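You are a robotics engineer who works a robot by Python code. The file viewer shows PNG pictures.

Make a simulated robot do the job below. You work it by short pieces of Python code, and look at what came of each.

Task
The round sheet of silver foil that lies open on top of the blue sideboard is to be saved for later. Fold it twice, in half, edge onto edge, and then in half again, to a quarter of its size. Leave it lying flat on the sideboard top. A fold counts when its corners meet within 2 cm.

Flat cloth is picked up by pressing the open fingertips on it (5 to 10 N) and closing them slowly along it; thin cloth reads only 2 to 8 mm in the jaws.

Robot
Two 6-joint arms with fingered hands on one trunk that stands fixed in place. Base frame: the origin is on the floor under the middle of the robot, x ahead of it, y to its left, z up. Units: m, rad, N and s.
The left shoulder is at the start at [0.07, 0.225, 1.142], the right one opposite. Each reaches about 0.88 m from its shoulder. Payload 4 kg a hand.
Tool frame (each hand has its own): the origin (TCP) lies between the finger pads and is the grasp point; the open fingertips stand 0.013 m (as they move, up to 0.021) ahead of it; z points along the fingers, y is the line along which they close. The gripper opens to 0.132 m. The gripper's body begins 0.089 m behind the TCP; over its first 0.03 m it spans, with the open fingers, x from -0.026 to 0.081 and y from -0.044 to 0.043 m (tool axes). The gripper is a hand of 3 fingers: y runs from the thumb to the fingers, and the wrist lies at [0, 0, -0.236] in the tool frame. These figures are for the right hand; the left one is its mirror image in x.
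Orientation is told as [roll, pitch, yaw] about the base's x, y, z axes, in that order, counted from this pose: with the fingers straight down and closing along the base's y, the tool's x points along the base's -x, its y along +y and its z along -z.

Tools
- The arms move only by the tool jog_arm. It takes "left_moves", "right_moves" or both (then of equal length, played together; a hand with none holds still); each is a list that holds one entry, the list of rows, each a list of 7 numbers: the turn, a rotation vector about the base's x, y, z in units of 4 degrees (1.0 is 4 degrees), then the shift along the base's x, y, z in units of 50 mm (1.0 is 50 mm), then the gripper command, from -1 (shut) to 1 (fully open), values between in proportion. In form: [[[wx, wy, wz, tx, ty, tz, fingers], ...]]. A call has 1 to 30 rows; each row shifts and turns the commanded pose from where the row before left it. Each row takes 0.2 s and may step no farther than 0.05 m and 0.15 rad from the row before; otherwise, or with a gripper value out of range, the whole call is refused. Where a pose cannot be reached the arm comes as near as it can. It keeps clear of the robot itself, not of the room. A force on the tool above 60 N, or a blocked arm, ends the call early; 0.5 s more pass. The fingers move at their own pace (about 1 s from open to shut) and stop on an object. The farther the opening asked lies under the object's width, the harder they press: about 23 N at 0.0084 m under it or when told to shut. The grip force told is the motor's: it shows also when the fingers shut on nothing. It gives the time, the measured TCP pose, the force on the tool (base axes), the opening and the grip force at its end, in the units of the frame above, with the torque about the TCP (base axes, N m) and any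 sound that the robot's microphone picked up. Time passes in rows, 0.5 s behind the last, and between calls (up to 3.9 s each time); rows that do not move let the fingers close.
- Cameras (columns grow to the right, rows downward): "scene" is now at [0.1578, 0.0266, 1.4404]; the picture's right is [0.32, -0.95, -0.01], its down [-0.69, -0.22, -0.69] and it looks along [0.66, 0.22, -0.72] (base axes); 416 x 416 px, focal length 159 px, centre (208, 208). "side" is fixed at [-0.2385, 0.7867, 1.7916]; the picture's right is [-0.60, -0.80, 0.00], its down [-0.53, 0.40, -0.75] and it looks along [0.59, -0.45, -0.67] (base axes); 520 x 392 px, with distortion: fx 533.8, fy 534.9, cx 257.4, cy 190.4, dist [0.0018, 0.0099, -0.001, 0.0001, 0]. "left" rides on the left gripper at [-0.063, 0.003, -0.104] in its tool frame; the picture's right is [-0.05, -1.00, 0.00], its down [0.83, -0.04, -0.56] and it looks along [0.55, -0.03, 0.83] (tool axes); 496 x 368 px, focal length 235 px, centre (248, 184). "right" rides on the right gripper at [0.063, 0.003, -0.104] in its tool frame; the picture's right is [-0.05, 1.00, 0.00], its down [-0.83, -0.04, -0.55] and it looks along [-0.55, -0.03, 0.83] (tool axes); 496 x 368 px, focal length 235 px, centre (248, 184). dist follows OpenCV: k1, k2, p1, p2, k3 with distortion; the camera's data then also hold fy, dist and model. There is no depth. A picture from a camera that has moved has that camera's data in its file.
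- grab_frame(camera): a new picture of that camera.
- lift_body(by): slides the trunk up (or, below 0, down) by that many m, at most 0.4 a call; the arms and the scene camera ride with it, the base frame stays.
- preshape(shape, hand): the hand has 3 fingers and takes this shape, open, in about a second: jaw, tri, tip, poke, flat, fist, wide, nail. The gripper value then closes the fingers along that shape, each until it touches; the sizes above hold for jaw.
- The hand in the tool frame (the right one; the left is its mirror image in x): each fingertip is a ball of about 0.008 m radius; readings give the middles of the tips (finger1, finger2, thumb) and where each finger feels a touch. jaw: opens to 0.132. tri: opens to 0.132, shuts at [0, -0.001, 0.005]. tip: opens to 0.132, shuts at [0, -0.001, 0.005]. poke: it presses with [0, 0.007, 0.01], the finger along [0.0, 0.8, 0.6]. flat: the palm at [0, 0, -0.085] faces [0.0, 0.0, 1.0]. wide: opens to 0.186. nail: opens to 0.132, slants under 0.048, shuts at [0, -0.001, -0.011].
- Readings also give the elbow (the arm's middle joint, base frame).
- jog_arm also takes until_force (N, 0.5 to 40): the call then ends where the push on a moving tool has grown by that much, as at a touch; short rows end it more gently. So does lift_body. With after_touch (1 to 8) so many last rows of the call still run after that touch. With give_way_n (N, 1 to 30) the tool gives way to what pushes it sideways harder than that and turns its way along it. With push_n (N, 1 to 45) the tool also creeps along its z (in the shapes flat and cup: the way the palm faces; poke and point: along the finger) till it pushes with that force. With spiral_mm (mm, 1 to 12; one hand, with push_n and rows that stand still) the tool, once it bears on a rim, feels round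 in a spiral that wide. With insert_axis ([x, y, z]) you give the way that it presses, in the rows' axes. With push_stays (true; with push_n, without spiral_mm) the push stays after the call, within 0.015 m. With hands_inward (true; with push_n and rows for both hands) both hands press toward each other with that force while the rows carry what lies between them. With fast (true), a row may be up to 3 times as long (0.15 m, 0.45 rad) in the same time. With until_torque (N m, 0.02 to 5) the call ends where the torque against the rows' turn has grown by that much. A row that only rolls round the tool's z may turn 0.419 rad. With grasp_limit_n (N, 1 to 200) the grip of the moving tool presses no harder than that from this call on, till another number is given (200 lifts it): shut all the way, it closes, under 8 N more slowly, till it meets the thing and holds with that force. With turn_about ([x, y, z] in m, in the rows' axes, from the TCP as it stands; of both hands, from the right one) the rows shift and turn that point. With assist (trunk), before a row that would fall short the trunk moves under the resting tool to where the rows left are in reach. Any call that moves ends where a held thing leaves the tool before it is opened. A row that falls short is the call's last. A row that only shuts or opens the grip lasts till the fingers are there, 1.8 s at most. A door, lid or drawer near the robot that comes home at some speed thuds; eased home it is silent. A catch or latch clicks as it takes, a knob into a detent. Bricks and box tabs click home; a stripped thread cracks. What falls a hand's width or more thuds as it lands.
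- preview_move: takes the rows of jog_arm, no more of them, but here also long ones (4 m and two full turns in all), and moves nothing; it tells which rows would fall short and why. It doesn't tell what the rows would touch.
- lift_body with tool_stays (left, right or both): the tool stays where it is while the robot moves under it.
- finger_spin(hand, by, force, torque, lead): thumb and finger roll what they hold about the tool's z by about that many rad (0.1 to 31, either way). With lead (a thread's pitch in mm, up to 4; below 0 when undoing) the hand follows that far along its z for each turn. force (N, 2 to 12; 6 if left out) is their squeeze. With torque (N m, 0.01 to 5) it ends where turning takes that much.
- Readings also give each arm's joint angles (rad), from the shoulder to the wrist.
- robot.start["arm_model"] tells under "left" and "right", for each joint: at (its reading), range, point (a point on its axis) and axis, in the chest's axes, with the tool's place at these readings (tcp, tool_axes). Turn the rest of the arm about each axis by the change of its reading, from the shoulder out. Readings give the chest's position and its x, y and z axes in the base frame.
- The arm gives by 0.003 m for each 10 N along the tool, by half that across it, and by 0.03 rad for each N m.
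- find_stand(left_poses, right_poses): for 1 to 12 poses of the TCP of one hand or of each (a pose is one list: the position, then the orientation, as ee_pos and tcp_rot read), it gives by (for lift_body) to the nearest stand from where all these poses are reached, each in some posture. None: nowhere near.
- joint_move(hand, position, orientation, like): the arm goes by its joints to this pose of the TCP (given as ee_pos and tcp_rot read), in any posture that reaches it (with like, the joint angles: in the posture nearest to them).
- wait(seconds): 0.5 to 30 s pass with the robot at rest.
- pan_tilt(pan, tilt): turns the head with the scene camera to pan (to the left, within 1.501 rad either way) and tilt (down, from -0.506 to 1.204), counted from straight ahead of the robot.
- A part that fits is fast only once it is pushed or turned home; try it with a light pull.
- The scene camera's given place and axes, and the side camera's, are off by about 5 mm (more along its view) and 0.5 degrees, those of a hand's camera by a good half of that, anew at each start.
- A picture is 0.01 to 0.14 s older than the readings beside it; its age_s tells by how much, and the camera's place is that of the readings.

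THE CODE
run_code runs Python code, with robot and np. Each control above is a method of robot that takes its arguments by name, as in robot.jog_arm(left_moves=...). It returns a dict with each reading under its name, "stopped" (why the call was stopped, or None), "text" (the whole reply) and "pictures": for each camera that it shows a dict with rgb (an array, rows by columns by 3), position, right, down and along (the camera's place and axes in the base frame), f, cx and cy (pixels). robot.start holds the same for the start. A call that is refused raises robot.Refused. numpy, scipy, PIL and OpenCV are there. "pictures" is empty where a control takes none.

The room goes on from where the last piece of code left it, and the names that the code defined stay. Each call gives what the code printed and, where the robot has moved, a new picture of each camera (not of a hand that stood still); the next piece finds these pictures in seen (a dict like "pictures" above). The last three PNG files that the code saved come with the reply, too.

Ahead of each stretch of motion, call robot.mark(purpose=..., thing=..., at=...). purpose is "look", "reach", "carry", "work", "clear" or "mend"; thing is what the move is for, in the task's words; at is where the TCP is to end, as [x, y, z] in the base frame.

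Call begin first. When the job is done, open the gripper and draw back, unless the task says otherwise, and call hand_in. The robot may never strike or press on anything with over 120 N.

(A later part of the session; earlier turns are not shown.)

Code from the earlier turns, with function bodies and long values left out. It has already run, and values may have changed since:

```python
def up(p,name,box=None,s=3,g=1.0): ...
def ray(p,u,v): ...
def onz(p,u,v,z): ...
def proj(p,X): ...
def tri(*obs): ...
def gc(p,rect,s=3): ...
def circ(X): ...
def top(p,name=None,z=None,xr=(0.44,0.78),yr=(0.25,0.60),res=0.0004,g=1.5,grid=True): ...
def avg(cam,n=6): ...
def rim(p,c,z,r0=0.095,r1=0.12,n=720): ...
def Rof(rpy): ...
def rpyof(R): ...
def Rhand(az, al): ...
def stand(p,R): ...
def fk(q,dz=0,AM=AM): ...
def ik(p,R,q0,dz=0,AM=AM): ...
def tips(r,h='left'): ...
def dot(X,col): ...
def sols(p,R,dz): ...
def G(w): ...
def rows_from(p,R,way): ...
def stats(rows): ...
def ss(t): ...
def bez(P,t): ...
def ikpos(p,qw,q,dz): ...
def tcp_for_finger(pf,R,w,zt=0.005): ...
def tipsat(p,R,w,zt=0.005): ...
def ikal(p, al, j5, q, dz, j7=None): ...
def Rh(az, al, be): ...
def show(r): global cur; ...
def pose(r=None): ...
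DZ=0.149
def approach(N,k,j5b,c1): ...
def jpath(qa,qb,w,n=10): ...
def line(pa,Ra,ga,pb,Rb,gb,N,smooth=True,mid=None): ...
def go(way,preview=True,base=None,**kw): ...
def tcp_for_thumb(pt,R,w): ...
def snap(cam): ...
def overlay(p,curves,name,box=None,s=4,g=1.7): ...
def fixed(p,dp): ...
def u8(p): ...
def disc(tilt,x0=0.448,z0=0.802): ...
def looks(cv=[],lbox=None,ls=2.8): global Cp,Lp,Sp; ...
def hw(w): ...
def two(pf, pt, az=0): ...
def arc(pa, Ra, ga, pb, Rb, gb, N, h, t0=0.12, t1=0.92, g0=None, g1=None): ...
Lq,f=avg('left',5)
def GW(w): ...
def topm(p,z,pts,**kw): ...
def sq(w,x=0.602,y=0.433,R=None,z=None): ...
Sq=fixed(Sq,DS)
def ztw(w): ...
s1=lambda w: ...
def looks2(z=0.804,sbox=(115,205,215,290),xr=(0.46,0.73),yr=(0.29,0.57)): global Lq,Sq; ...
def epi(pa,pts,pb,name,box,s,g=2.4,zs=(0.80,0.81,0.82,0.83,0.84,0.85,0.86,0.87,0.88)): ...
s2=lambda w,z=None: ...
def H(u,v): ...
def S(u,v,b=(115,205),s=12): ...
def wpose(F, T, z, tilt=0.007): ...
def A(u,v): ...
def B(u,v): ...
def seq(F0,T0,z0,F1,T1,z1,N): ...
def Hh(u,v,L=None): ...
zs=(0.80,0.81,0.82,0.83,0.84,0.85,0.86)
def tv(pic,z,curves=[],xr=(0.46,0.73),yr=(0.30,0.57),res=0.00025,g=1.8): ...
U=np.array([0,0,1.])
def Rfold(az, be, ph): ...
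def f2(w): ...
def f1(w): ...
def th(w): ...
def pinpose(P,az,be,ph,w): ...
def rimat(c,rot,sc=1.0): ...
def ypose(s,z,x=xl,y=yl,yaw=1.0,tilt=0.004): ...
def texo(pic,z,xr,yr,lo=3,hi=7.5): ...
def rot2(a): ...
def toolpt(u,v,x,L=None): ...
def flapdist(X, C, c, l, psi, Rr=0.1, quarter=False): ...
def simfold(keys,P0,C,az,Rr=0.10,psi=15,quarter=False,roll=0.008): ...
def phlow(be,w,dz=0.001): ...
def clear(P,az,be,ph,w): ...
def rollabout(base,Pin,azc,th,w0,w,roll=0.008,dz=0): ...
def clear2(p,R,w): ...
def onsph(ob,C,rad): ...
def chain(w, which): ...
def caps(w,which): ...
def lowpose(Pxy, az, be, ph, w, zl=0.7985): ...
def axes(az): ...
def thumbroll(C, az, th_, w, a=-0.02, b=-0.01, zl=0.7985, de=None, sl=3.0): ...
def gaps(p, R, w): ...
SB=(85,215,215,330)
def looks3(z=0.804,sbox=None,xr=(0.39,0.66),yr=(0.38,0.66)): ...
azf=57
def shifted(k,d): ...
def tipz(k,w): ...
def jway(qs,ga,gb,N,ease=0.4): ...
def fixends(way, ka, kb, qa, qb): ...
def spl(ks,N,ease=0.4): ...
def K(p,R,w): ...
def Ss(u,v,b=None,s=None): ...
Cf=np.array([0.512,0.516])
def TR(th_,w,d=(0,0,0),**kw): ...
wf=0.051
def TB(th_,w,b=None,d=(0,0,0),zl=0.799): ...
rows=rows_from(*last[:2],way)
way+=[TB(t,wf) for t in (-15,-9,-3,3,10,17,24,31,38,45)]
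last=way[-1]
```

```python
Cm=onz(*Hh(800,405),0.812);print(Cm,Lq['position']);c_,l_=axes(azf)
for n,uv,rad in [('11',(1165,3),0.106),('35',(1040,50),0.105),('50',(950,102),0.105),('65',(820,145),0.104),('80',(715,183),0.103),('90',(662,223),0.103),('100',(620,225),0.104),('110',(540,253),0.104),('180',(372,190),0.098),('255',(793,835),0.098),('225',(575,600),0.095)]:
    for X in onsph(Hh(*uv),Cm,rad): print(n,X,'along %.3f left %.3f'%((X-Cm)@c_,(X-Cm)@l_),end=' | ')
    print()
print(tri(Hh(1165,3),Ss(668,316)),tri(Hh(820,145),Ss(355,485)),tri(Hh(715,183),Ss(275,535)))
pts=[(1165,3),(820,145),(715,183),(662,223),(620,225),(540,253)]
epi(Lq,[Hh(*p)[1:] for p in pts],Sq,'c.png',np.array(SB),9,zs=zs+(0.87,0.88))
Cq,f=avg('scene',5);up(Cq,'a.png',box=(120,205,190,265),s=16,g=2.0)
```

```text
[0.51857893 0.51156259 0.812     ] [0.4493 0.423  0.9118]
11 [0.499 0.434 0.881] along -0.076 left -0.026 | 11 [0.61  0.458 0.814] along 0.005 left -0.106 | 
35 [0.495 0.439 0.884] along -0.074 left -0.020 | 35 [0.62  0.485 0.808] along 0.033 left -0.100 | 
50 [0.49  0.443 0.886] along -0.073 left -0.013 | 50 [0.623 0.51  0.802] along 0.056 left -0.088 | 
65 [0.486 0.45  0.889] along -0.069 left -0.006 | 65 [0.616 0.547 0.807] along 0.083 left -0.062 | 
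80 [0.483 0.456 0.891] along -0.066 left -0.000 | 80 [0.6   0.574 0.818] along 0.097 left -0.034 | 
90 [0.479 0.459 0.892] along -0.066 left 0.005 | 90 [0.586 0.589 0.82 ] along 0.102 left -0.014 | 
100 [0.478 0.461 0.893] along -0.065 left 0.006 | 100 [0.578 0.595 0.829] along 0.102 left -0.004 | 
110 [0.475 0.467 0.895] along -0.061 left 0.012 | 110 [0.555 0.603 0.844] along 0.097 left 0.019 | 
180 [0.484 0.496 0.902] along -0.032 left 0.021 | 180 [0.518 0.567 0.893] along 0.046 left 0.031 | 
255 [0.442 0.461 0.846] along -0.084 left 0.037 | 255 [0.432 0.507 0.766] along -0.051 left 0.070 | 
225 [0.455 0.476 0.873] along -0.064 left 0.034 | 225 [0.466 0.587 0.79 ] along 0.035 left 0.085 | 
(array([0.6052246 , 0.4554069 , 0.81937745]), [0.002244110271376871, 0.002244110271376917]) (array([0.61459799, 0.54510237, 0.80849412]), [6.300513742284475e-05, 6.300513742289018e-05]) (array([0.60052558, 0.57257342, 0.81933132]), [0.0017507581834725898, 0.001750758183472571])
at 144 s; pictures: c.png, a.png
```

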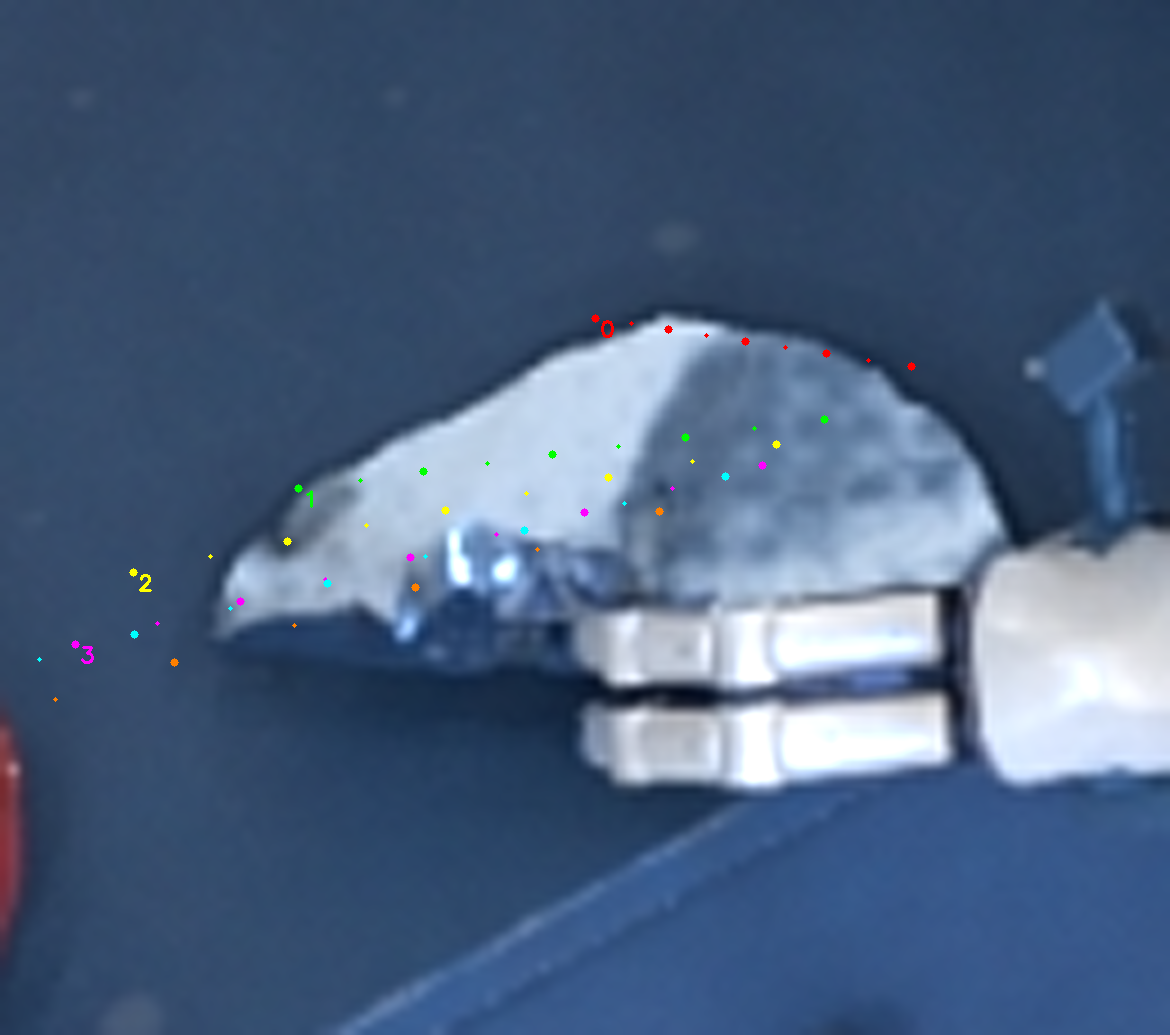

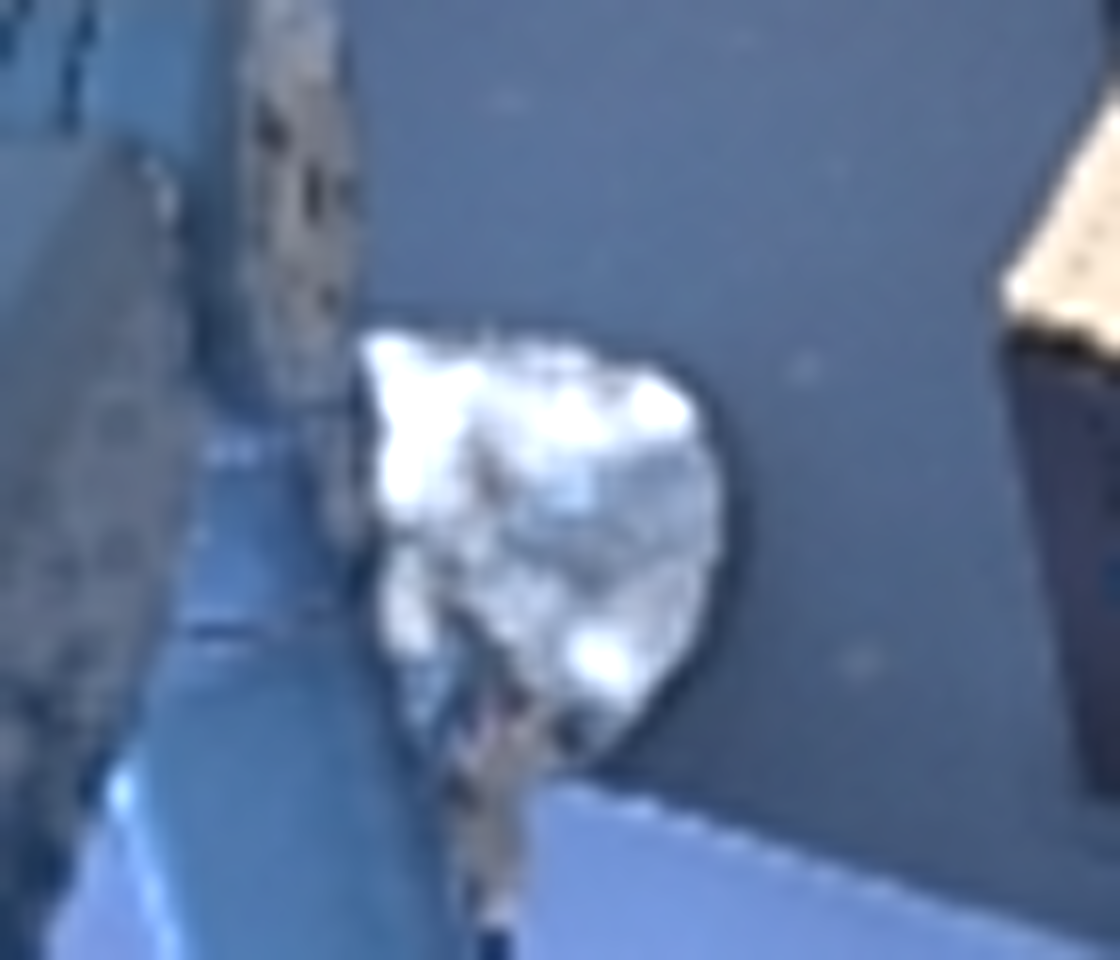

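```python
def TB2(th_,w,d=(0,0,0),zl=0.7985):
    b=0.007-0.0125*np.radians(max(th_+10,0))
    return shifted(thumbroll(Cf,azf,th_,w,a=-0.028,b=b,zl=zl,de=21),d)
way=[TB2(t,w) for t,w in ((50,0.051),(57,0.051),(64,0.050),(71,0.049),(78,0.048),(85,0.047),(92,0.046),(99,0.045),(105,0.044))]
print(gaps(*way[-1][:2],0.044),tipz(way[-1],0.044))
robot.mark(purpose='work',thing='sheet of silver foil',at=[float(v) for v in way[-1][0]])
r=go(way,base=last[:2]);last=way[-1];looks3(xr=(0.40,0.67),yr=(0.36,0.64))
```

```text
([0.054, 0.061, 0.012, 0.03, 0.023, 0.06], 0.039) [[0.547, 0.489, 0.862], [0.528, 0.502, 0.868], [0.511, 0.482, 0.811]]
stopped: None
time 146.6; ee_pos [0.5228, 0.484, 0.8404]; tcp_rot [1.145, 0.263, -0.588]; wrist_force [0.9, 0.4, 0.0]; torque [-0.03, -0.03, -0.03]; width 0.0425; grasp_force 0.1; fingertips [[-0.0123, 0.0294, 0.0059], [0.0117, 0.0294, 0.0067], [0.0002, -0.0308, 0.0028]]; joint angles [1.569, 0.194, 0.0, 1.6, 0.887, 1.19, -0.241]; chest position [0.0248, 0.0004, 1.292]
tips [[0.5477, 0.4885, 0.8607], [0.5287, 0.502, 0.8666], [0.5107, 0.4799, 0.8122]]
  > left joints allow a turn about the tool's z of: [2.618, -3.316]
at 147 s; pictures: scene, left, side, a.png, b.png, c.png
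```

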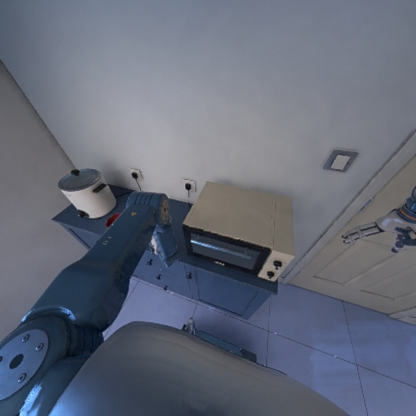

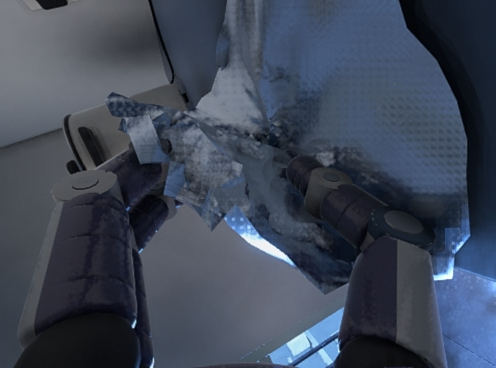

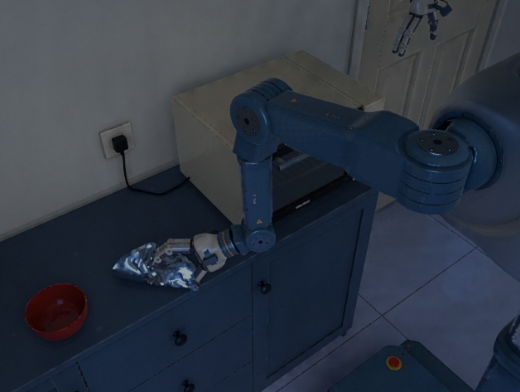

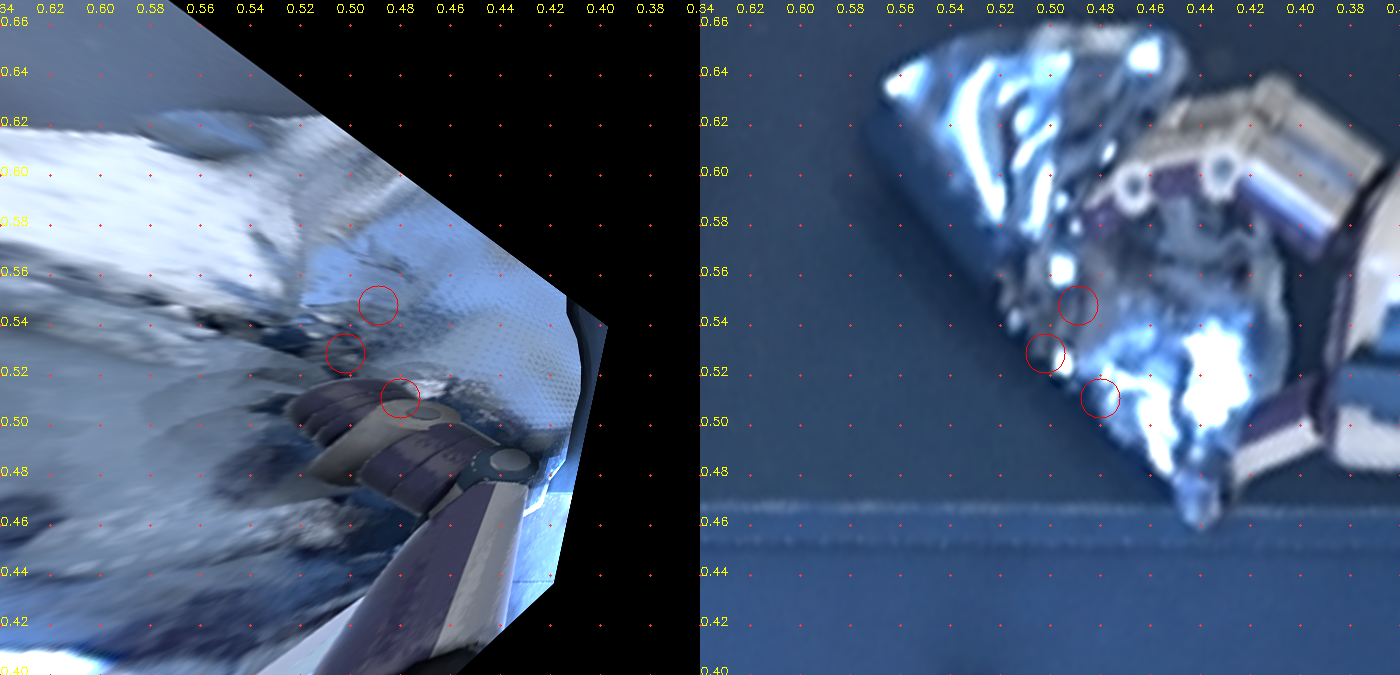

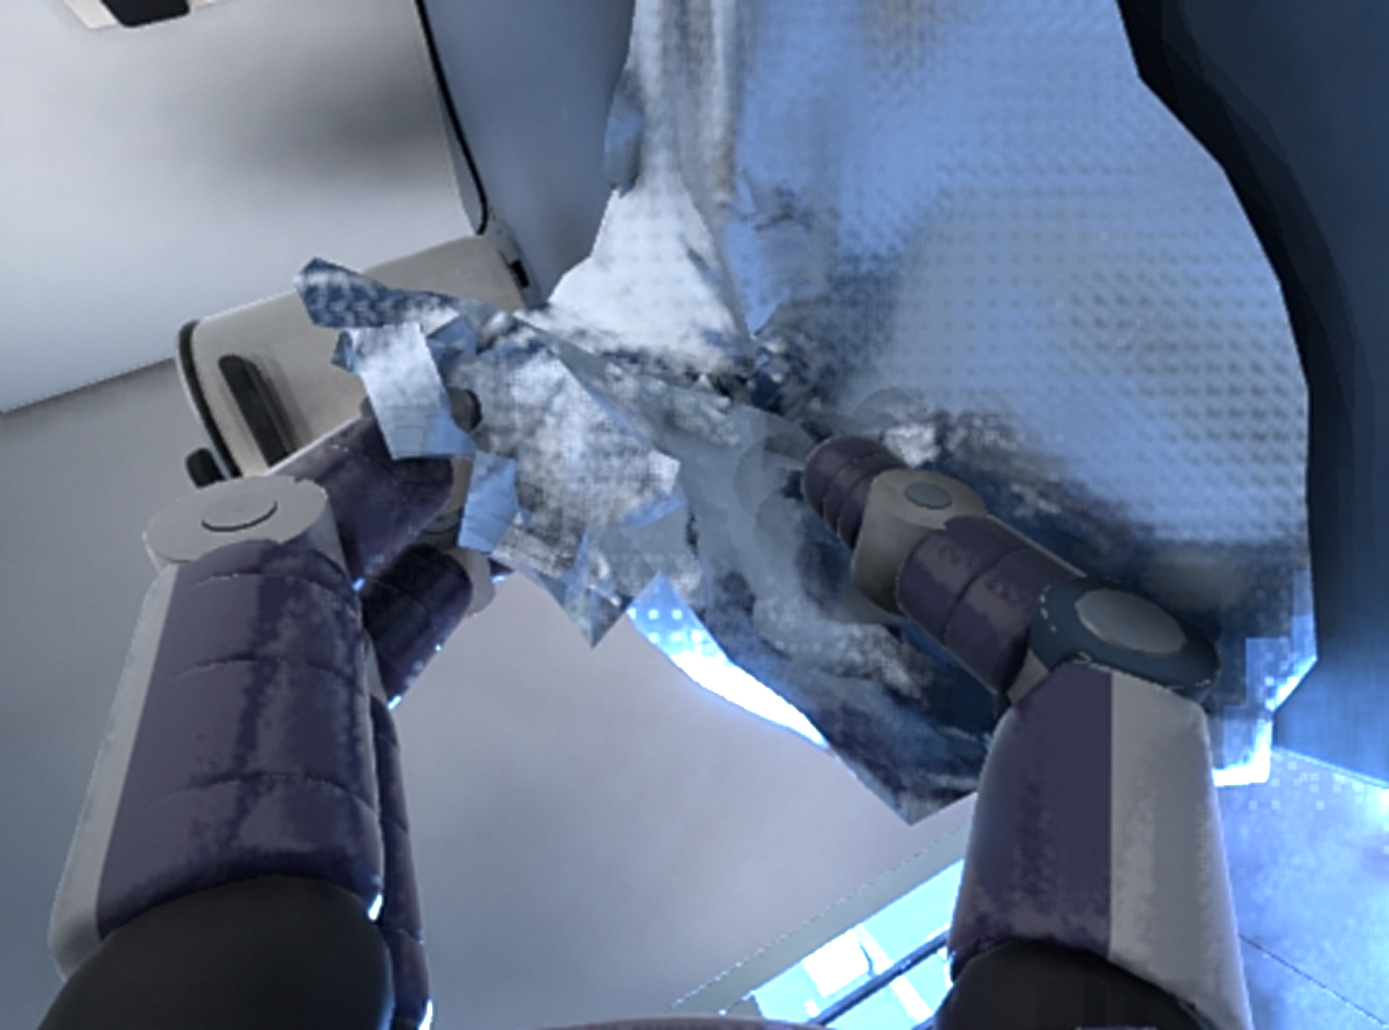

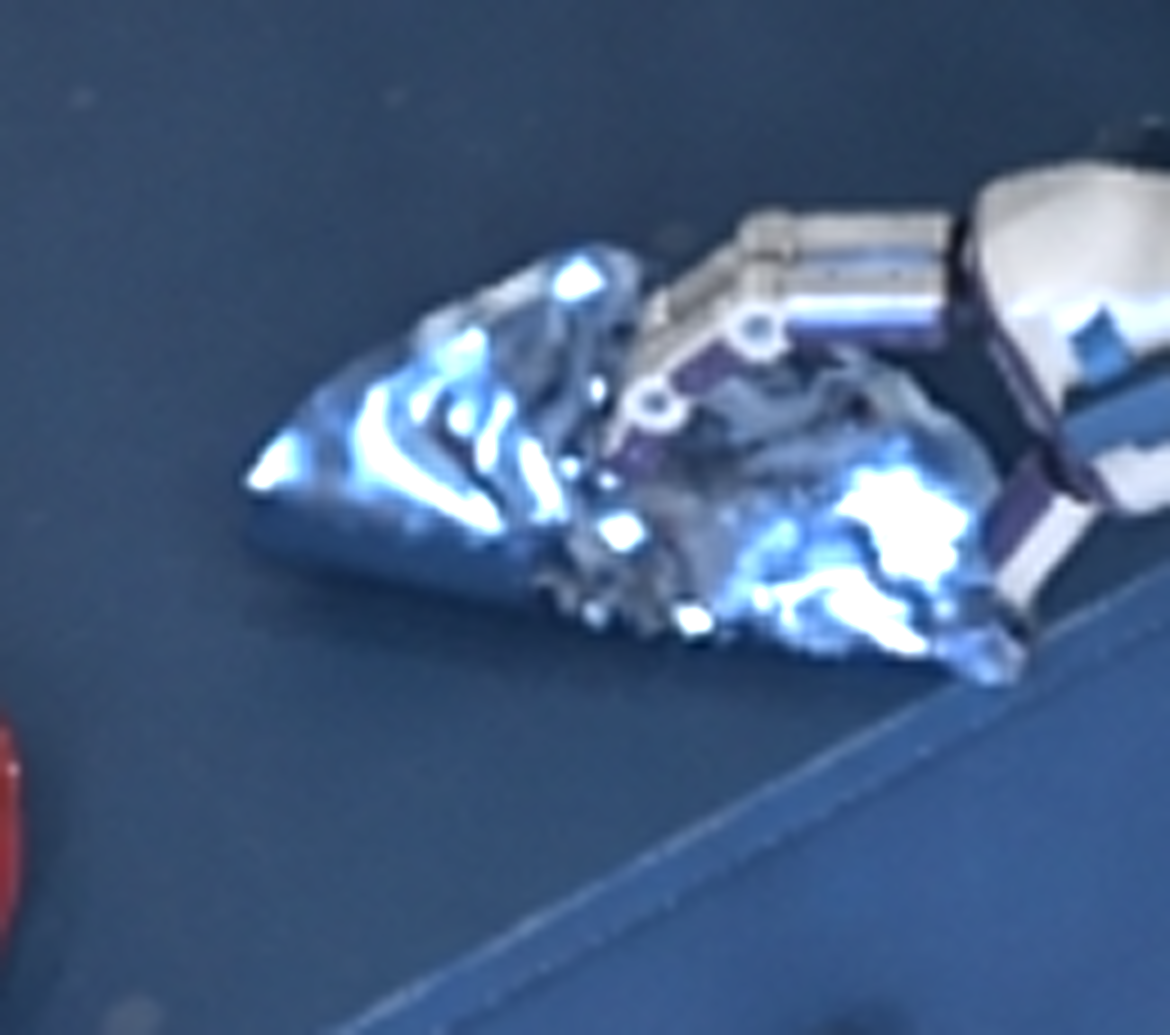

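```python
def TB3(th_,w,sh,sl=3,de=21,dz=0,back=0,zl=0.7985):
    b=0.007-0.0125*np.radians(max(th_+10,0))
    k=thumbroll(Cf+sh,azf,th_,w,a=-0.028,b=b,zl=zl,de=de,sl=sl);return shifted(k,-back*axes(azf)[0]+[0,0,dz])
sh=np.array([0.004,0.02])
way=[TB3(105+14*t,0.044-0.009*t,sh*t,3+4*t) for t in (0.15,0.35,0.55,0.75,0.9,1.0)]
for k in way[2:]: w=(k[2]+1)*0.093;print(gaps(*k[:2],w),tipz(k,w))
```

```text
([0.045, 0.054, 0.012, 0.026, 0.012, 0.057], 0.026) [[0.554, 0.496, 0.852], [0.536, 0.509, 0.861], [0.514, 0.492, 0.811]]
([0.041, 0.052, 0.012, 0.024, 0.008, 0.056], 0.021) [[0.556, 0.499, 0.849], [0.539, 0.511, 0.859], [0.516, 0.496, 0.811]]
([0.039, 0.05, 0.012, 0.023, 0.005, 0.056], 0.018) [[0.558, 0.501, 0.846], [0.541, 0.513, 0.857], [0.517, 0.498, 0.811]]
([0.037, 0.048, 0.012, 0.023, 0.003, 0.055], 0.016) [[0.559, 0.502, 0.844], [0.542, 0.514, 0.856], [0.517, 0.5, 0.811]]
at 147 s; pictures: none, as the robot has not moved
```

```python
sh=np.array([0.004,0.024])
way=[TB3(105+6*t,0.044-0.016*t,sh*t,3+5*t) for t in (0.15,0.35,0.55,0.75,0.9,1.0)]
for k in way[2:]: w=(k[2]+1)*0.093;print(gaps(*k[:2],w),tipz(k,w))
way2=[TB3(111-th_,w,sh,8-5*t,de=21-14*t,dz=0.002*t) for th_,w,t in ((2,0.034,0.1),(6,0.044,0.3),(11,0.055,0.5),(16,0.066,0.7),(20,0.076,0.88),(23,0.084,1.0))]
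for k in way2: w=(k[2]+1)*0.093;print(gaps(*k[:2],w),tipz(k,w))
print(stats(rows_from(*last[:2],way+way2)))
```

```text
([0.044, 0.052, 0.012, 0.028, 0.019, 0.06], 0.037) [[0.549, 0.5, 0.851], [0.53, 0.513, 0.859], [0.514, 0.495, 0.811]]
([0.04, 0.048, 0.012, 0.028, 0.017, 0.061], 0.036) [[0.549, 0.504, 0.848], [0.531, 0.517, 0.856], [0.515, 0.499, 0.811]]
([0.038, 0.046, 0.012, 0.027, 0.016, 0.061], 0.036) [[0.55, 0.507, 0.845], [0.531, 0.52, 0.853], [0.515, 0.503, 0.811]]
([0.036, 0.044, 0.012, 0.027, 0.015, 0.061], 0.036) [[0.55, 0.509, 0.843], [0.532, 0.522, 0.852], [0.516, 0.505, 0.811]]
([0.043, 0.05, 0.012, 0.028, 0.018, 0.061], 0.041) [[0.551, 0.51, 0.85], [0.532, 0.523, 0.858], [0.516, 0.505, 0.812]]
([0.055, 0.062, 0.013, 0.03, 0.023, 0.059], 0.051) [[0.551, 0.512, 0.863], [0.532, 0.525, 0.869], [0.515, 0.506, 0.812]]
([0.07, 0.074, 0.013, 0.032, 0.031, 0.058], 0.062) [[0.548, 0.514, 0.877], [0.528, 0.527, 0.881], [0.514, 0.506, 0.813]]
([0.083, 0.085, 0.013, 0.033, 0.037, 0.056], 0.072) [[0.542, 0.516, 0.89], [0.522, 0.529, 0.892], [0.513, 0.507, 0.812]]
([0.094, 0.094, 0.012, 0.033, 0.041, 0.054], 0.079) [[0.536, 0.518, 0.901], [0.515, 0.531, 0.901], [0.513, 0.508, 0.811]]
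([0.095, 0.096, 0.012, 0.034, 0.044, 0.053], 0.084) [[0.53, 0.519, 0.909], [0.509, 0.532, 0.908], [0.512, 0.508, 0.81]]
n 12 max turn 0.110 max step 0.0073
at 147 s; pictures: none, as the robot has not moved
```

```python
Co=np.array([0.522,0.508,0.804]);c_,l_=axes(57)
def W(a,b,h): return Co+a*c_+b*l_+h*U
def CF(X): return np.round(np.c_[(np.atleast_2d(X)-Co)@c_,(np.atleast_2d(X)-Co)@l_,np.atleast_2d(X)[:,2]-0.804],3)
def bytips(M,T,zd):
    y=M-T;d=np.linalg.norm(y);y/=d;z=zd-y*(zd@y);z/=np.linalg.norm(z);R=np.c_[np.cross(y,z),y,z];w=d-0.017
    return M-R@(f1(w)+f2(w))/2,R,GW(w)
def zdir(az,sl): a,s=np.radians([az,sl]);return np.array([np.cos(a)*np.cos(s),np.sin(a)*np.cos(s),-np.sin(s)])
p,R,g=last;w=0.044;print(CF([p+R@f1(w),p+R@f2(w),p+R@th(w)]),R[:,2])
M0=CF(p+R@(f1(w)+f2(w))/2)[0];T0=CF(p+R@th(w))[0];z0=R[:,2].copy()
plan=[((-0.002,-0.023,0.059),(-0.030,-0.012,0.011),0.0),((-0.002,-0.027,0.058),(-0.030,-0.024,0.015),0.05),((-0.002,-0.030,0.056),(-0.031,-0.040,0.017),0.12),((-0.002,-0.033,0.055),(-0.032,-0.058,0.018),0.25),
      ((-0.002,-0.036,0.054),(-0.034,-0.078,0.019),0.42),((-0.002,-0.039,0.053),(-0.037,-0.098,0.021),0.6),((-0.002,-0.043,0.050),(-0.040,-0.115,0.023),0.78),((-0.002,-0.049,0.044),(-0.042,-0.128,0.024),0.92),((-0.002,-0.054,0.035),(-0.043,-0.135,0.024),1.0)]
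ks=[last]
for M,T,t in plan:
    zd=z0*(1-t)+zdir(32,42)*t;ks.append(bytips(W(*M),W(*T),zd))
q=np.array([1.569,0.194,0,1.6,0.887,1.19,-0.241])
for k in ks:
    w=(k[2]+1)*0.093;q,e=ik(k[0],k[1],q,DZ);ch=chain(w,'t');X=k[0]+ch[:,:3]@k[1].T
    print(round(w,3),np.round(q,2),round(e,3),gaps(*k[:2],w),'f1',CF(k[0]+k[1]@f1(w))[0],'f2',CF(k[0]+k[1]@f2(w))[0],'thumb joints',CF(X[1:3]).tolist())
```

```text
[[-0.002 -0.031  0.058]
 [-0.002 -0.008  0.064]
 [-0.028 -0.005  0.007]] [ 0.42011183  0.81721627 -0.39454229]
0.044 [ 1.57  0.19  0.    1.6   0.88  1.2  -0.23] 0.0 ([0.054, 0.061, 0.012, 0.03, 0.023, 0.06], 0.039) f1 [-0.002 -0.031  0.058] f2 [-0.002 -0.008  0.064] thumb joints [[-0.049, -0.004, 0.004], [-0.082, -0.005, 0.01]]
0.04 [ 1.64  0.21  0.    1.63  0.91  1.09 -0.25] 0.0 ([0.053, 0.058, 0.021, 0.041, 0.037, 0.075], 0.028) f1 [-0.002 -0.035  0.056] f2 [-0.002 -0.011  0.062] thumb joints [[-0.052, -0.012, 0.009], [-0.084, -0.014, 0.017]]
0.034 [ 1.69  0.23  0.    1.66  0.87  1.02 -0.13] 0.0 ([0.054, 0.056, 0.027, 0.053, 0.055, 0.086], 0.027) f1 [-0.002 -0.039  0.057] f2 [-0.002 -0.015  0.059] thumb joints [[-0.052, -0.025, 0.014], [-0.084, -0.027, 0.022]]
0.033 [1.73 0.28 0.   1.71 0.74 0.96 0.17] 0.0 ([0.055, 0.051, 0.032, 0.059, 0.078, 0.096], 0.037) f1 [-0.001 -0.042  0.058] f2 [-0.003 -0.018  0.054] thumb joints [[-0.053, -0.043, 0.017], [-0.084, -0.045, 0.028]]
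0.037 [1.73 0.31 0.   1.73 0.6  0.98 0.52] 0.0 ([0.057, 0.047, 0.036, 0.056, 0.094, 0.095], 0.049) f1 [ 0.001 -0.044  0.06 ] f2 [-0.005 -0.022  0.05 ] thumb joints [[-0.054, -0.062, 0.02], [-0.085, -0.064, 0.032]]
0.046 [1.72 0.31 0.   1.72 0.54 1.01 0.81] 0.0 ([0.058, 0.043, 0.041, 0.055, 0.106, 0.092], 0.049) f1 [ 0.002 -0.045  0.061] f2 [-0.006 -0.027  0.047] thumb joints [[-0.055, -0.083, 0.024], [-0.085, -0.084, 0.038]]
0.059 [1.72 0.29 0.   1.72 0.52 0.99 1.  ] 0.0 ([0.058, 0.041, 0.048, 0.059, 0.116, 0.093], 0.044) f1 [ 0.003 -0.046  0.061] f2 [-0.007 -0.032  0.045] thumb joints [[-0.058, -0.103, 0.028], [-0.086, -0.101, 0.045]]
0.069 [1.74 0.3  0.   1.71 0.5  0.94 1.12] 0.0 ([0.055, 0.038, 0.055, 0.065, 0.124, 0.097], 0.039) f1 [ 0.003 -0.049  0.059] f2 [-0.007 -0.037  0.041] thumb joints [[-0.06, -0.117, 0.034], [-0.087, -0.114, 0.053]]
0.074 [1.75 0.31 0.   1.7  0.45 0.88 1.21] 0.0 ([0.049, 0.032, 0.059, 0.069, 0.128, 0.1], 0.039) f1 [ 0.004 -0.054  0.053] f2 [-0.008 -0.044  0.035] thumb joints [[-0.061, -0.129, 0.037], [-0.087, -0.124, 0.057]]
0.074 [1.76 0.35 0.   1.7  0.35 0.84 1.33] 0.0 ([0.04, 0.022, 0.061, 0.071, 0.129, 0.1], 0.048) f1 [ 0.005 -0.059  0.044] f2 [-0.009 -0.049  0.026] thumb joints [[-0.061, -0.134, 0.038], [-0.085, -0.128, 0.059]]
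at 147 s; pictures: none, as the robot has not moved
```

```python
way=spl(ks[:9],19,0.3);print(stats(rows_from(*last[:2],way)))
robot.mark(purpose='work',thing='sheet of silver foil',at=[float(v) for v in way[-1][0]])
r=go(way,base=last[:2]);last=way[-1];looks3(xr=(0.42,0.69),yr=(0.36,0.64))
```

```text
n 19 max turn 0.091 max step 0.0059
stopped: None
time 151.6; ee_pos [0.58, 0.4389, 0.842]; tcp_rot [0.33, -0.828, 0.28]; wrist_force [-0.5, -0.1, 0.4]; torque [0.0, -0.01, 0.01]; width 0.0723; grasp_force 0.2; fingertips [[-0.0118, 0.045, 0.0056], [0.0118, 0.0443, 0.0048], [0.0, -0.0451, 0.0043]]; joint angles [1.749, 0.311, 0.0, 1.698, 0.454, 0.874, 1.211]; chest position [0.025, 0.0002, 1.292]
tips [[0.5688, 0.4819, 0.857], [0.5534, 0.4765, 0.8399], [0.6046, 0.403, 0.8294]]
  > left joints allow a turn about the tool's z of: [4.189, -1.745]
at 152 s; pictures: scene, left, side, a.png, b.png, c.png
```

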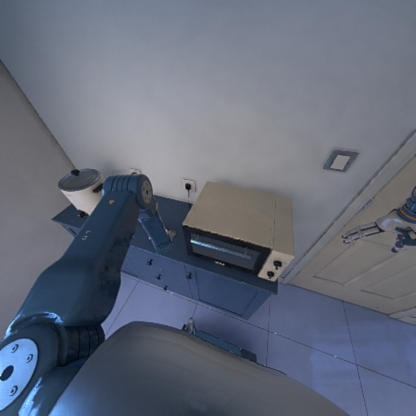

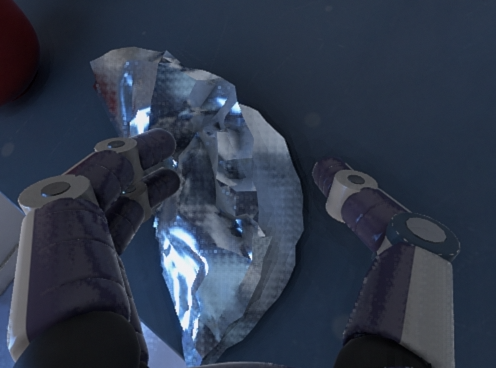

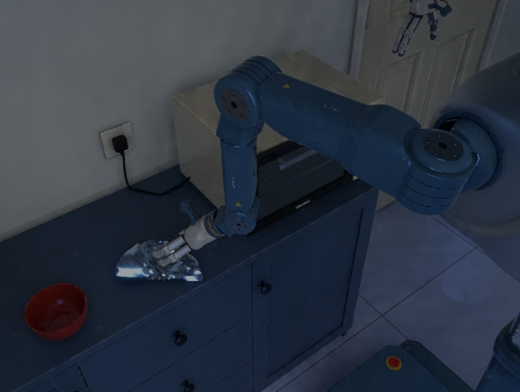

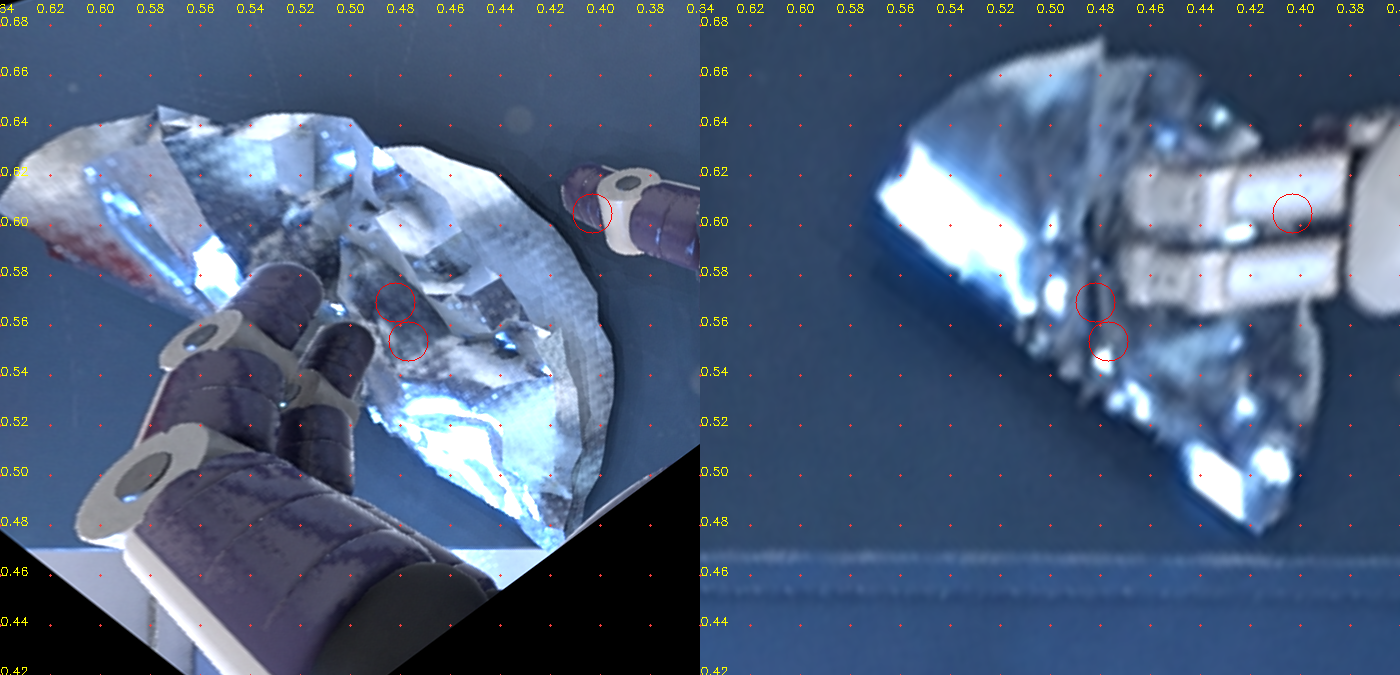

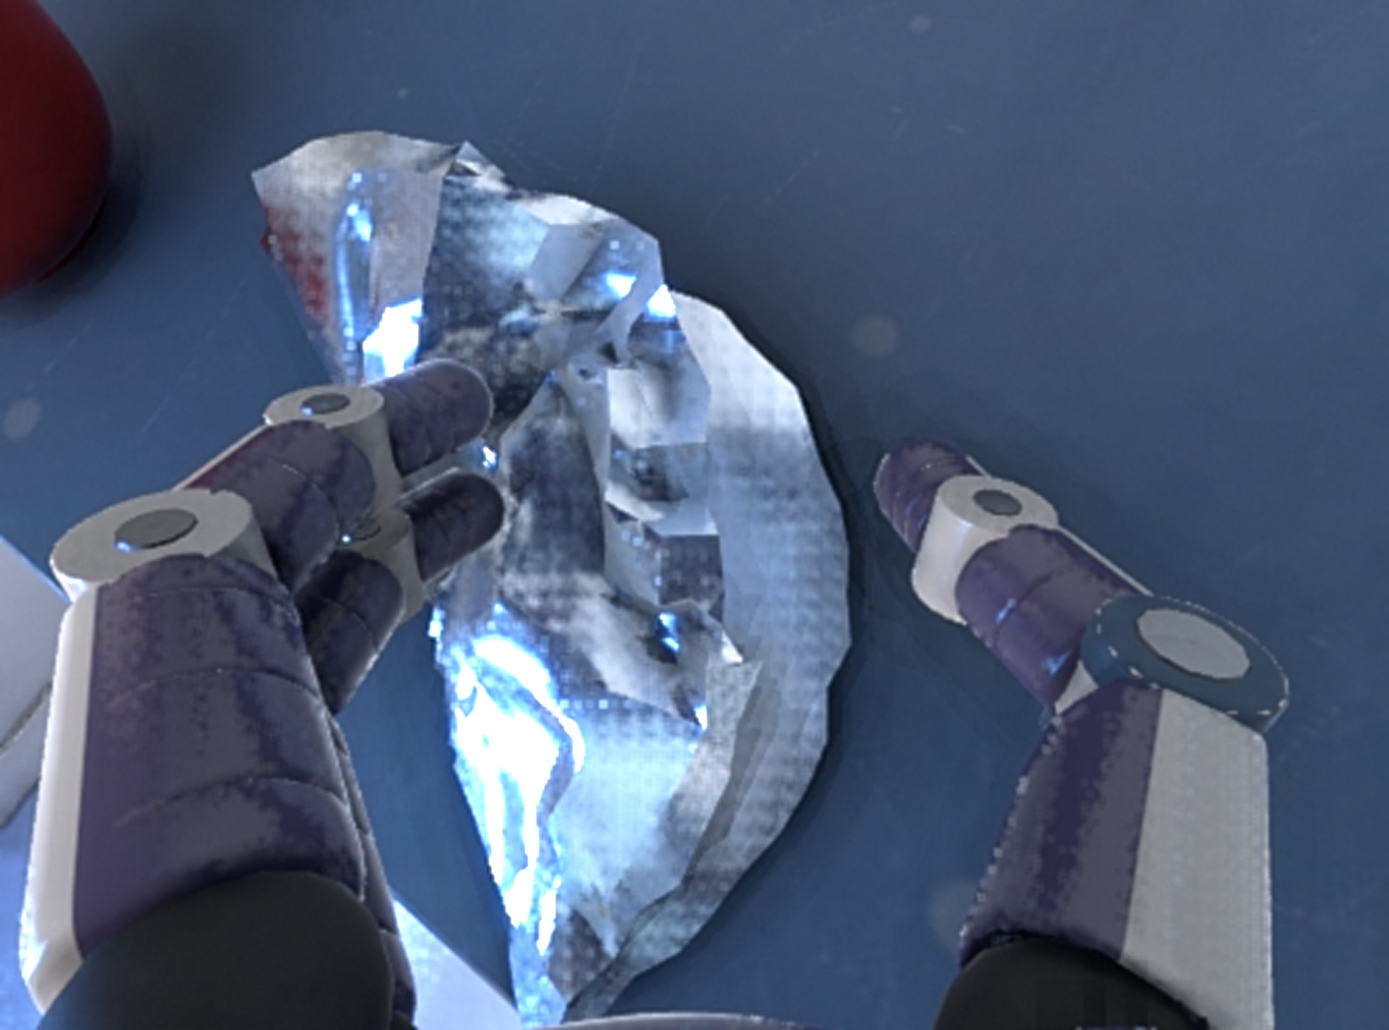

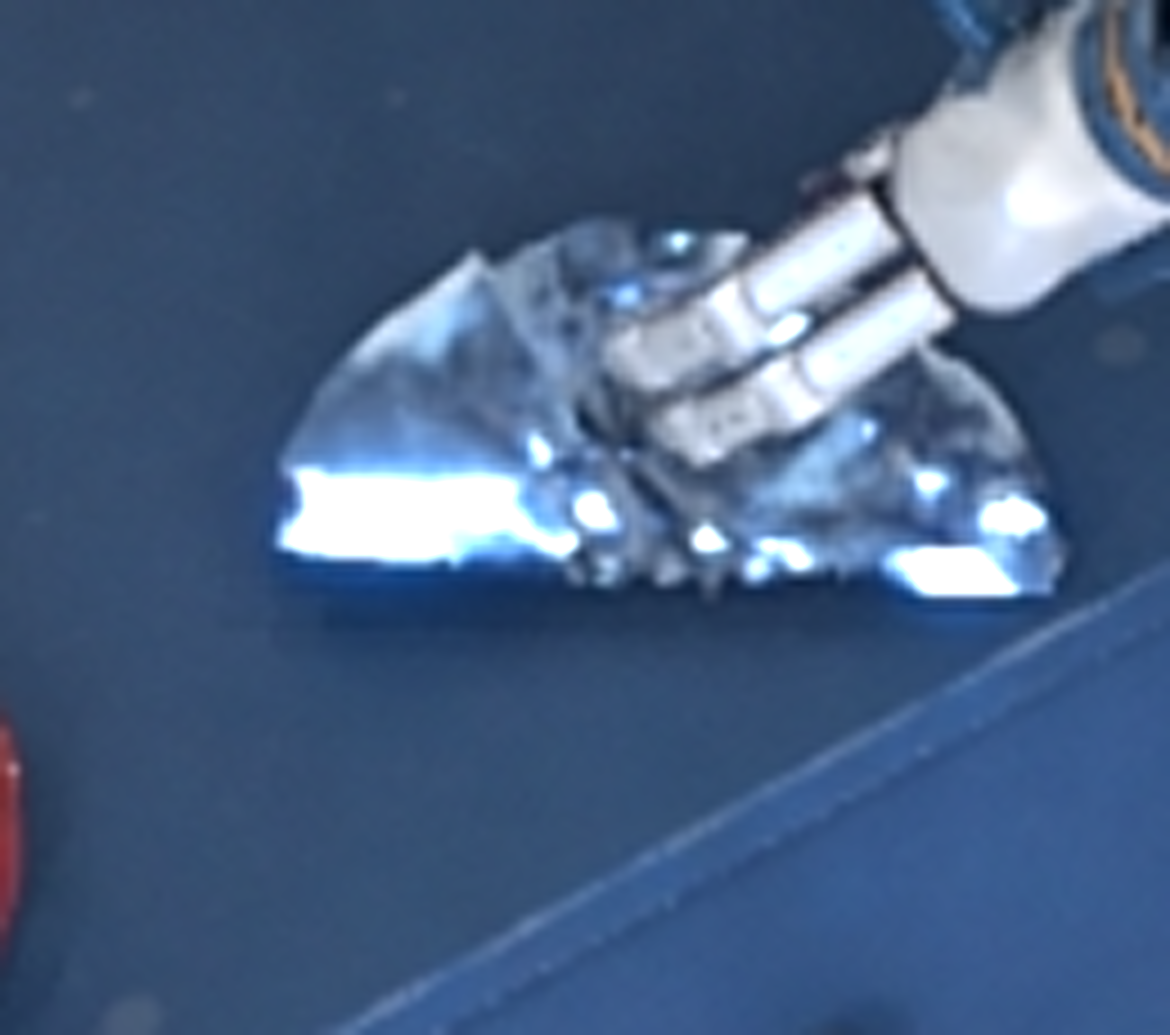

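```python
for n,a,b in [('163',(467,143),(478,255)),('180',(660,243),(745,235)),('far corner',(252,175),(283,468))]:
    X,e=tri(Hh(*a),Ss(*b));print(n,np.round(X,3),np.round(e,4))
pts=[(467,143),(660,243),(762,662),(252,175),(375,132),(710,400)]
epi(Lq,[Hh(*p)[1:] for p in pts],Sq,'c.png',np.array(SB),9,zs=zs+(0.87,0.88))
for n,uv in [('notch332',(830,688)),('338',(850,640)),('326',(828,742)),('11?',(715,303)),('354',(797,388))]: print(n,np.round(onz(*Hh(*uv),0.805),3))
print(Lq['position'])
up(Lq,'a.png',box=(80,30,320,368),s=4,g=2.0)
```

```text
163 [0.61  0.5   0.871] [0.0013 0.0013]
180 [0.588 0.444 0.876] [0.0131 0.0131]
far corner [0.592 0.568 0.852] [0.001 0.001]
notch332 [0.562 0.4   0.805]
338 [0.573 0.402 0.805]
326 [0.552 0.395 0.805]
11? [0.632 0.474 0.805]
354 [0.621 0.442 0.805]
[0.5587 0.4008 0.9556]
at 152 s; pictures: c.png, a.png
```

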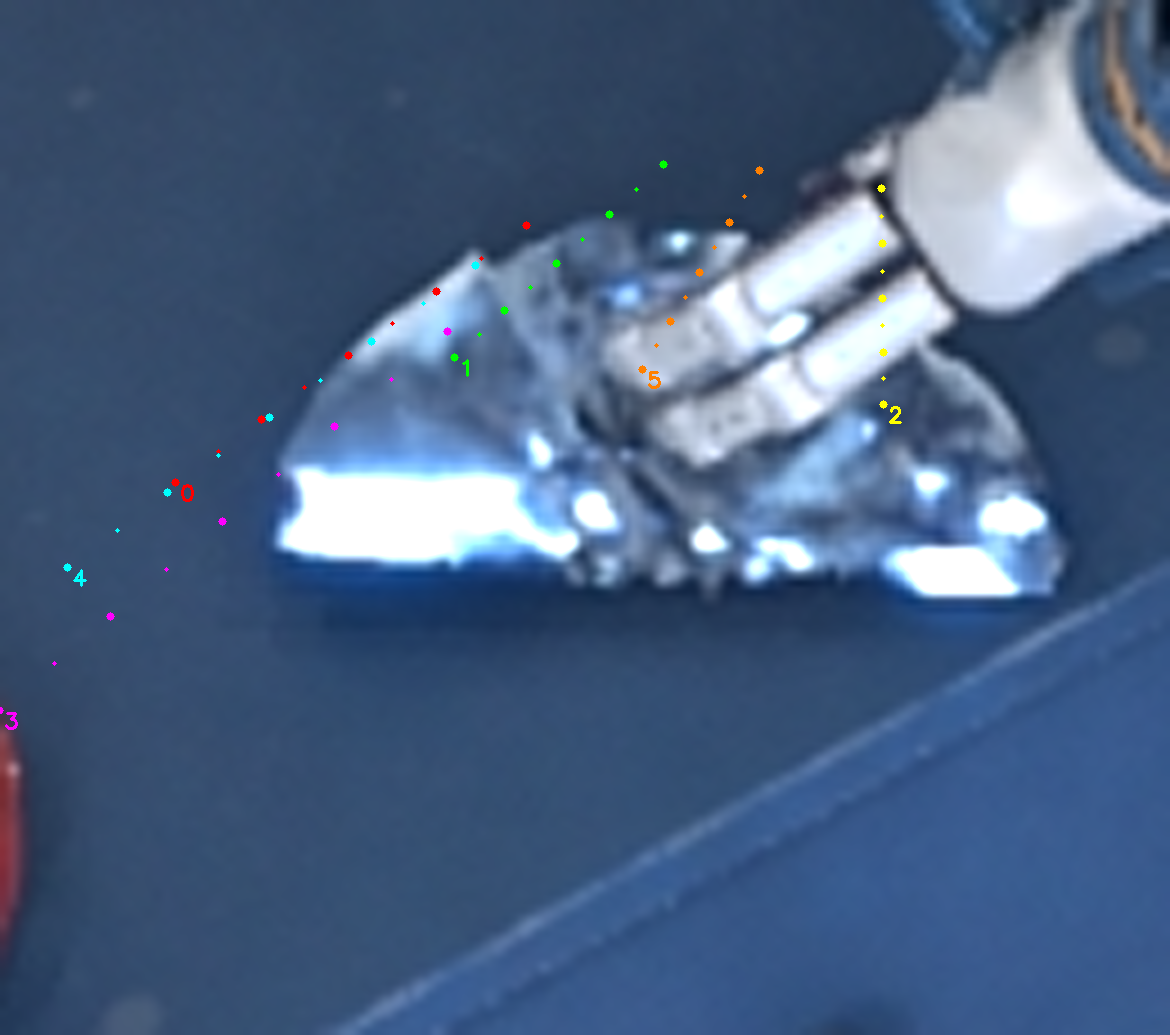

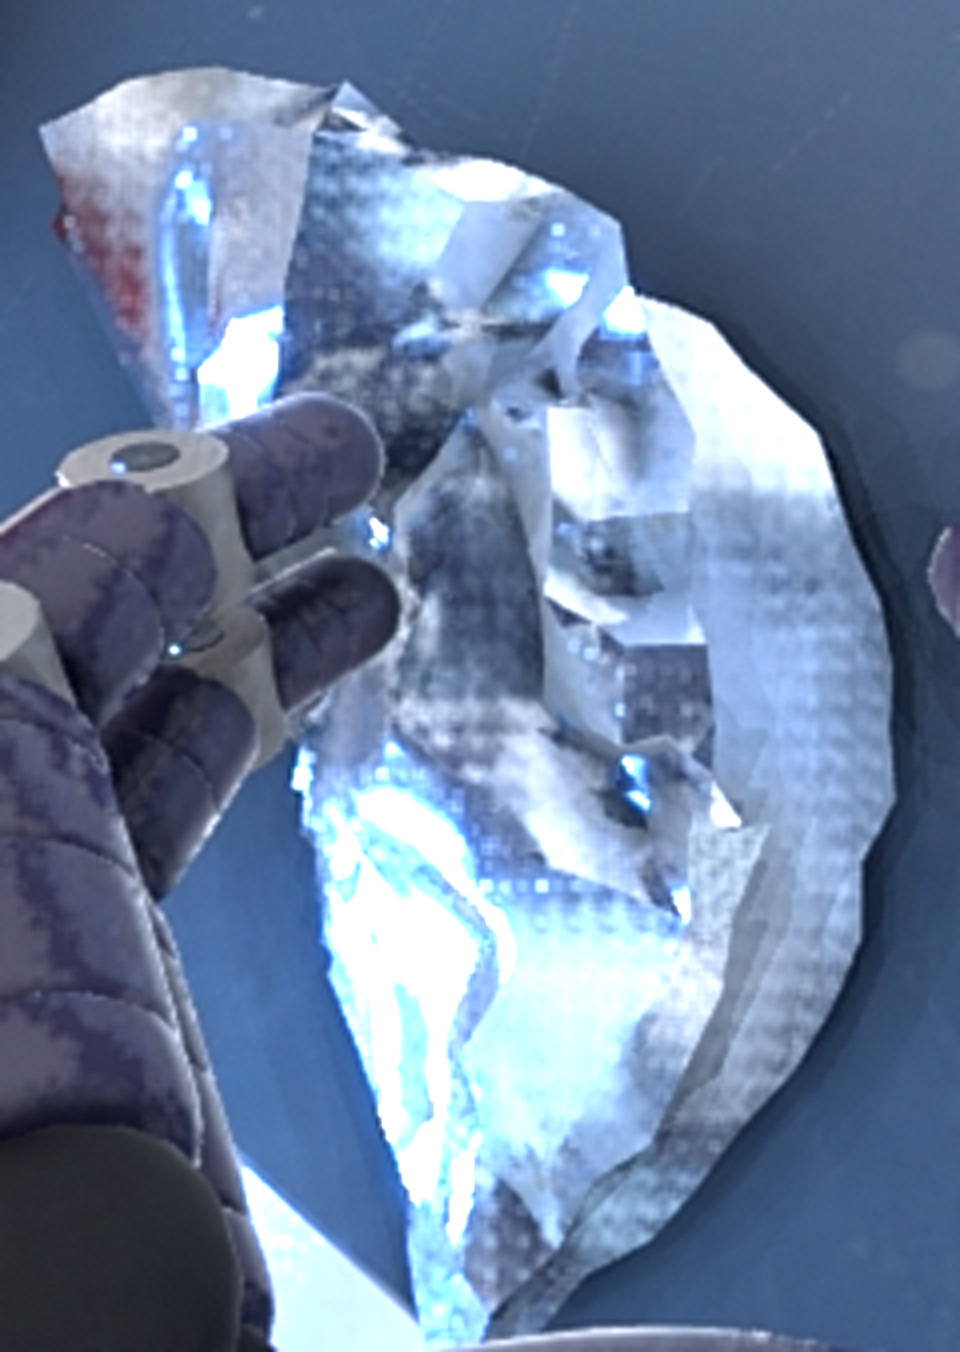

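```python
Co=np.array([0.531,0.500,0.804]);c_,l_=axes(45)
p,R,g=last;w=(g+1)*0.093;print(w,CF([p+R@f2(w),p+R@th(w)]),rpyof(R))
def f2pose(P,R,w): return np.array(P)-R@f2(w),R,GW(w)
ks=[last,f2pose(W(-0.003,-0.043,0.028),Rfold(22,46,-6),w),f2pose(W(-0.006,-0.052,0.018),Rfold(16,45,2),w),f2pose(W(-0.008,-0.056,0.012),Rfold(10,44,8),w)]
for k in ks: print(gaps(*k[:2],w),CF([k[0]+k[1]@f1(w),k[0]+k[1]@th(w)]).tolist())
way=spl(ks,9,0.3);way+=[way[-1]]*2
robot.mark(purpose='work',thing='sheet of silver foil',at=[float(v) for v in way[-1][0]])
r=go(way,base=last[:2]);last=way[-1];looks3(xr=(0.42,0.69),yr=(0.34,0.62))
```

```text
0.07377995373429101 [[ 0.    -0.032  0.035]
 [-0.016 -0.122  0.025]] [ 0.33236404 -0.82952045  0.27683731]
([0.049, 0.032, 0.059, 0.069, 0.128, 0.1], 0.039) [[0.015, -0.04, 0.053], [-0.016, -0.122, 0.025]]
([0.041, 0.024, 0.066, 0.077, 0.133, 0.107], 0.066) [[0.012, -0.051, 0.045], [-0.032, -0.13, 0.028]]
([0.031, 0.014, 0.07, 0.078, 0.133, 0.106], 0.089) [[0.009, -0.06, 0.035], [-0.043, -0.135, 0.03]]
([0.025, 0.008, 0.074, 0.073, 0.127, 0.106], 0.098) [[0.007, -0.064, 0.029], [-0.052, -0.133, 0.034]]
stopped: None
time 154.1; ee_pos [0.5759, 0.4148, 0.8348]; tcp_rot [-0.192, -0.763, 0.307]; wrist_force [0.4, -0.3, 1.0]; torque [0.02, -0.02, 0.02]; width 0.0724; grasp_force 0.0; fingertips [[-0.0118, 0.045, 0.0056], [0.0118, 0.0443, 0.0048], [0.0, -0.0451, 0.0043]]; joint angles [1.803, 0.642, 0.0, 1.71, -0.497, 0.689, 1.63]; chest position [0.025, 0.0001, 1.292]
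tips [[0.5803, 0.4614, 0.8328], [0.5636, 0.4556, 0.8171], [0.5866, 0.3709, 0.838]]
  > left_mean force: [-0.16, 0.08, 0.41]
  > left joints allow a turn about the tool's z of: [4.712, -1.222]
at 154 s; pictures: scene, left, side, a.png, b.png, c.png
```

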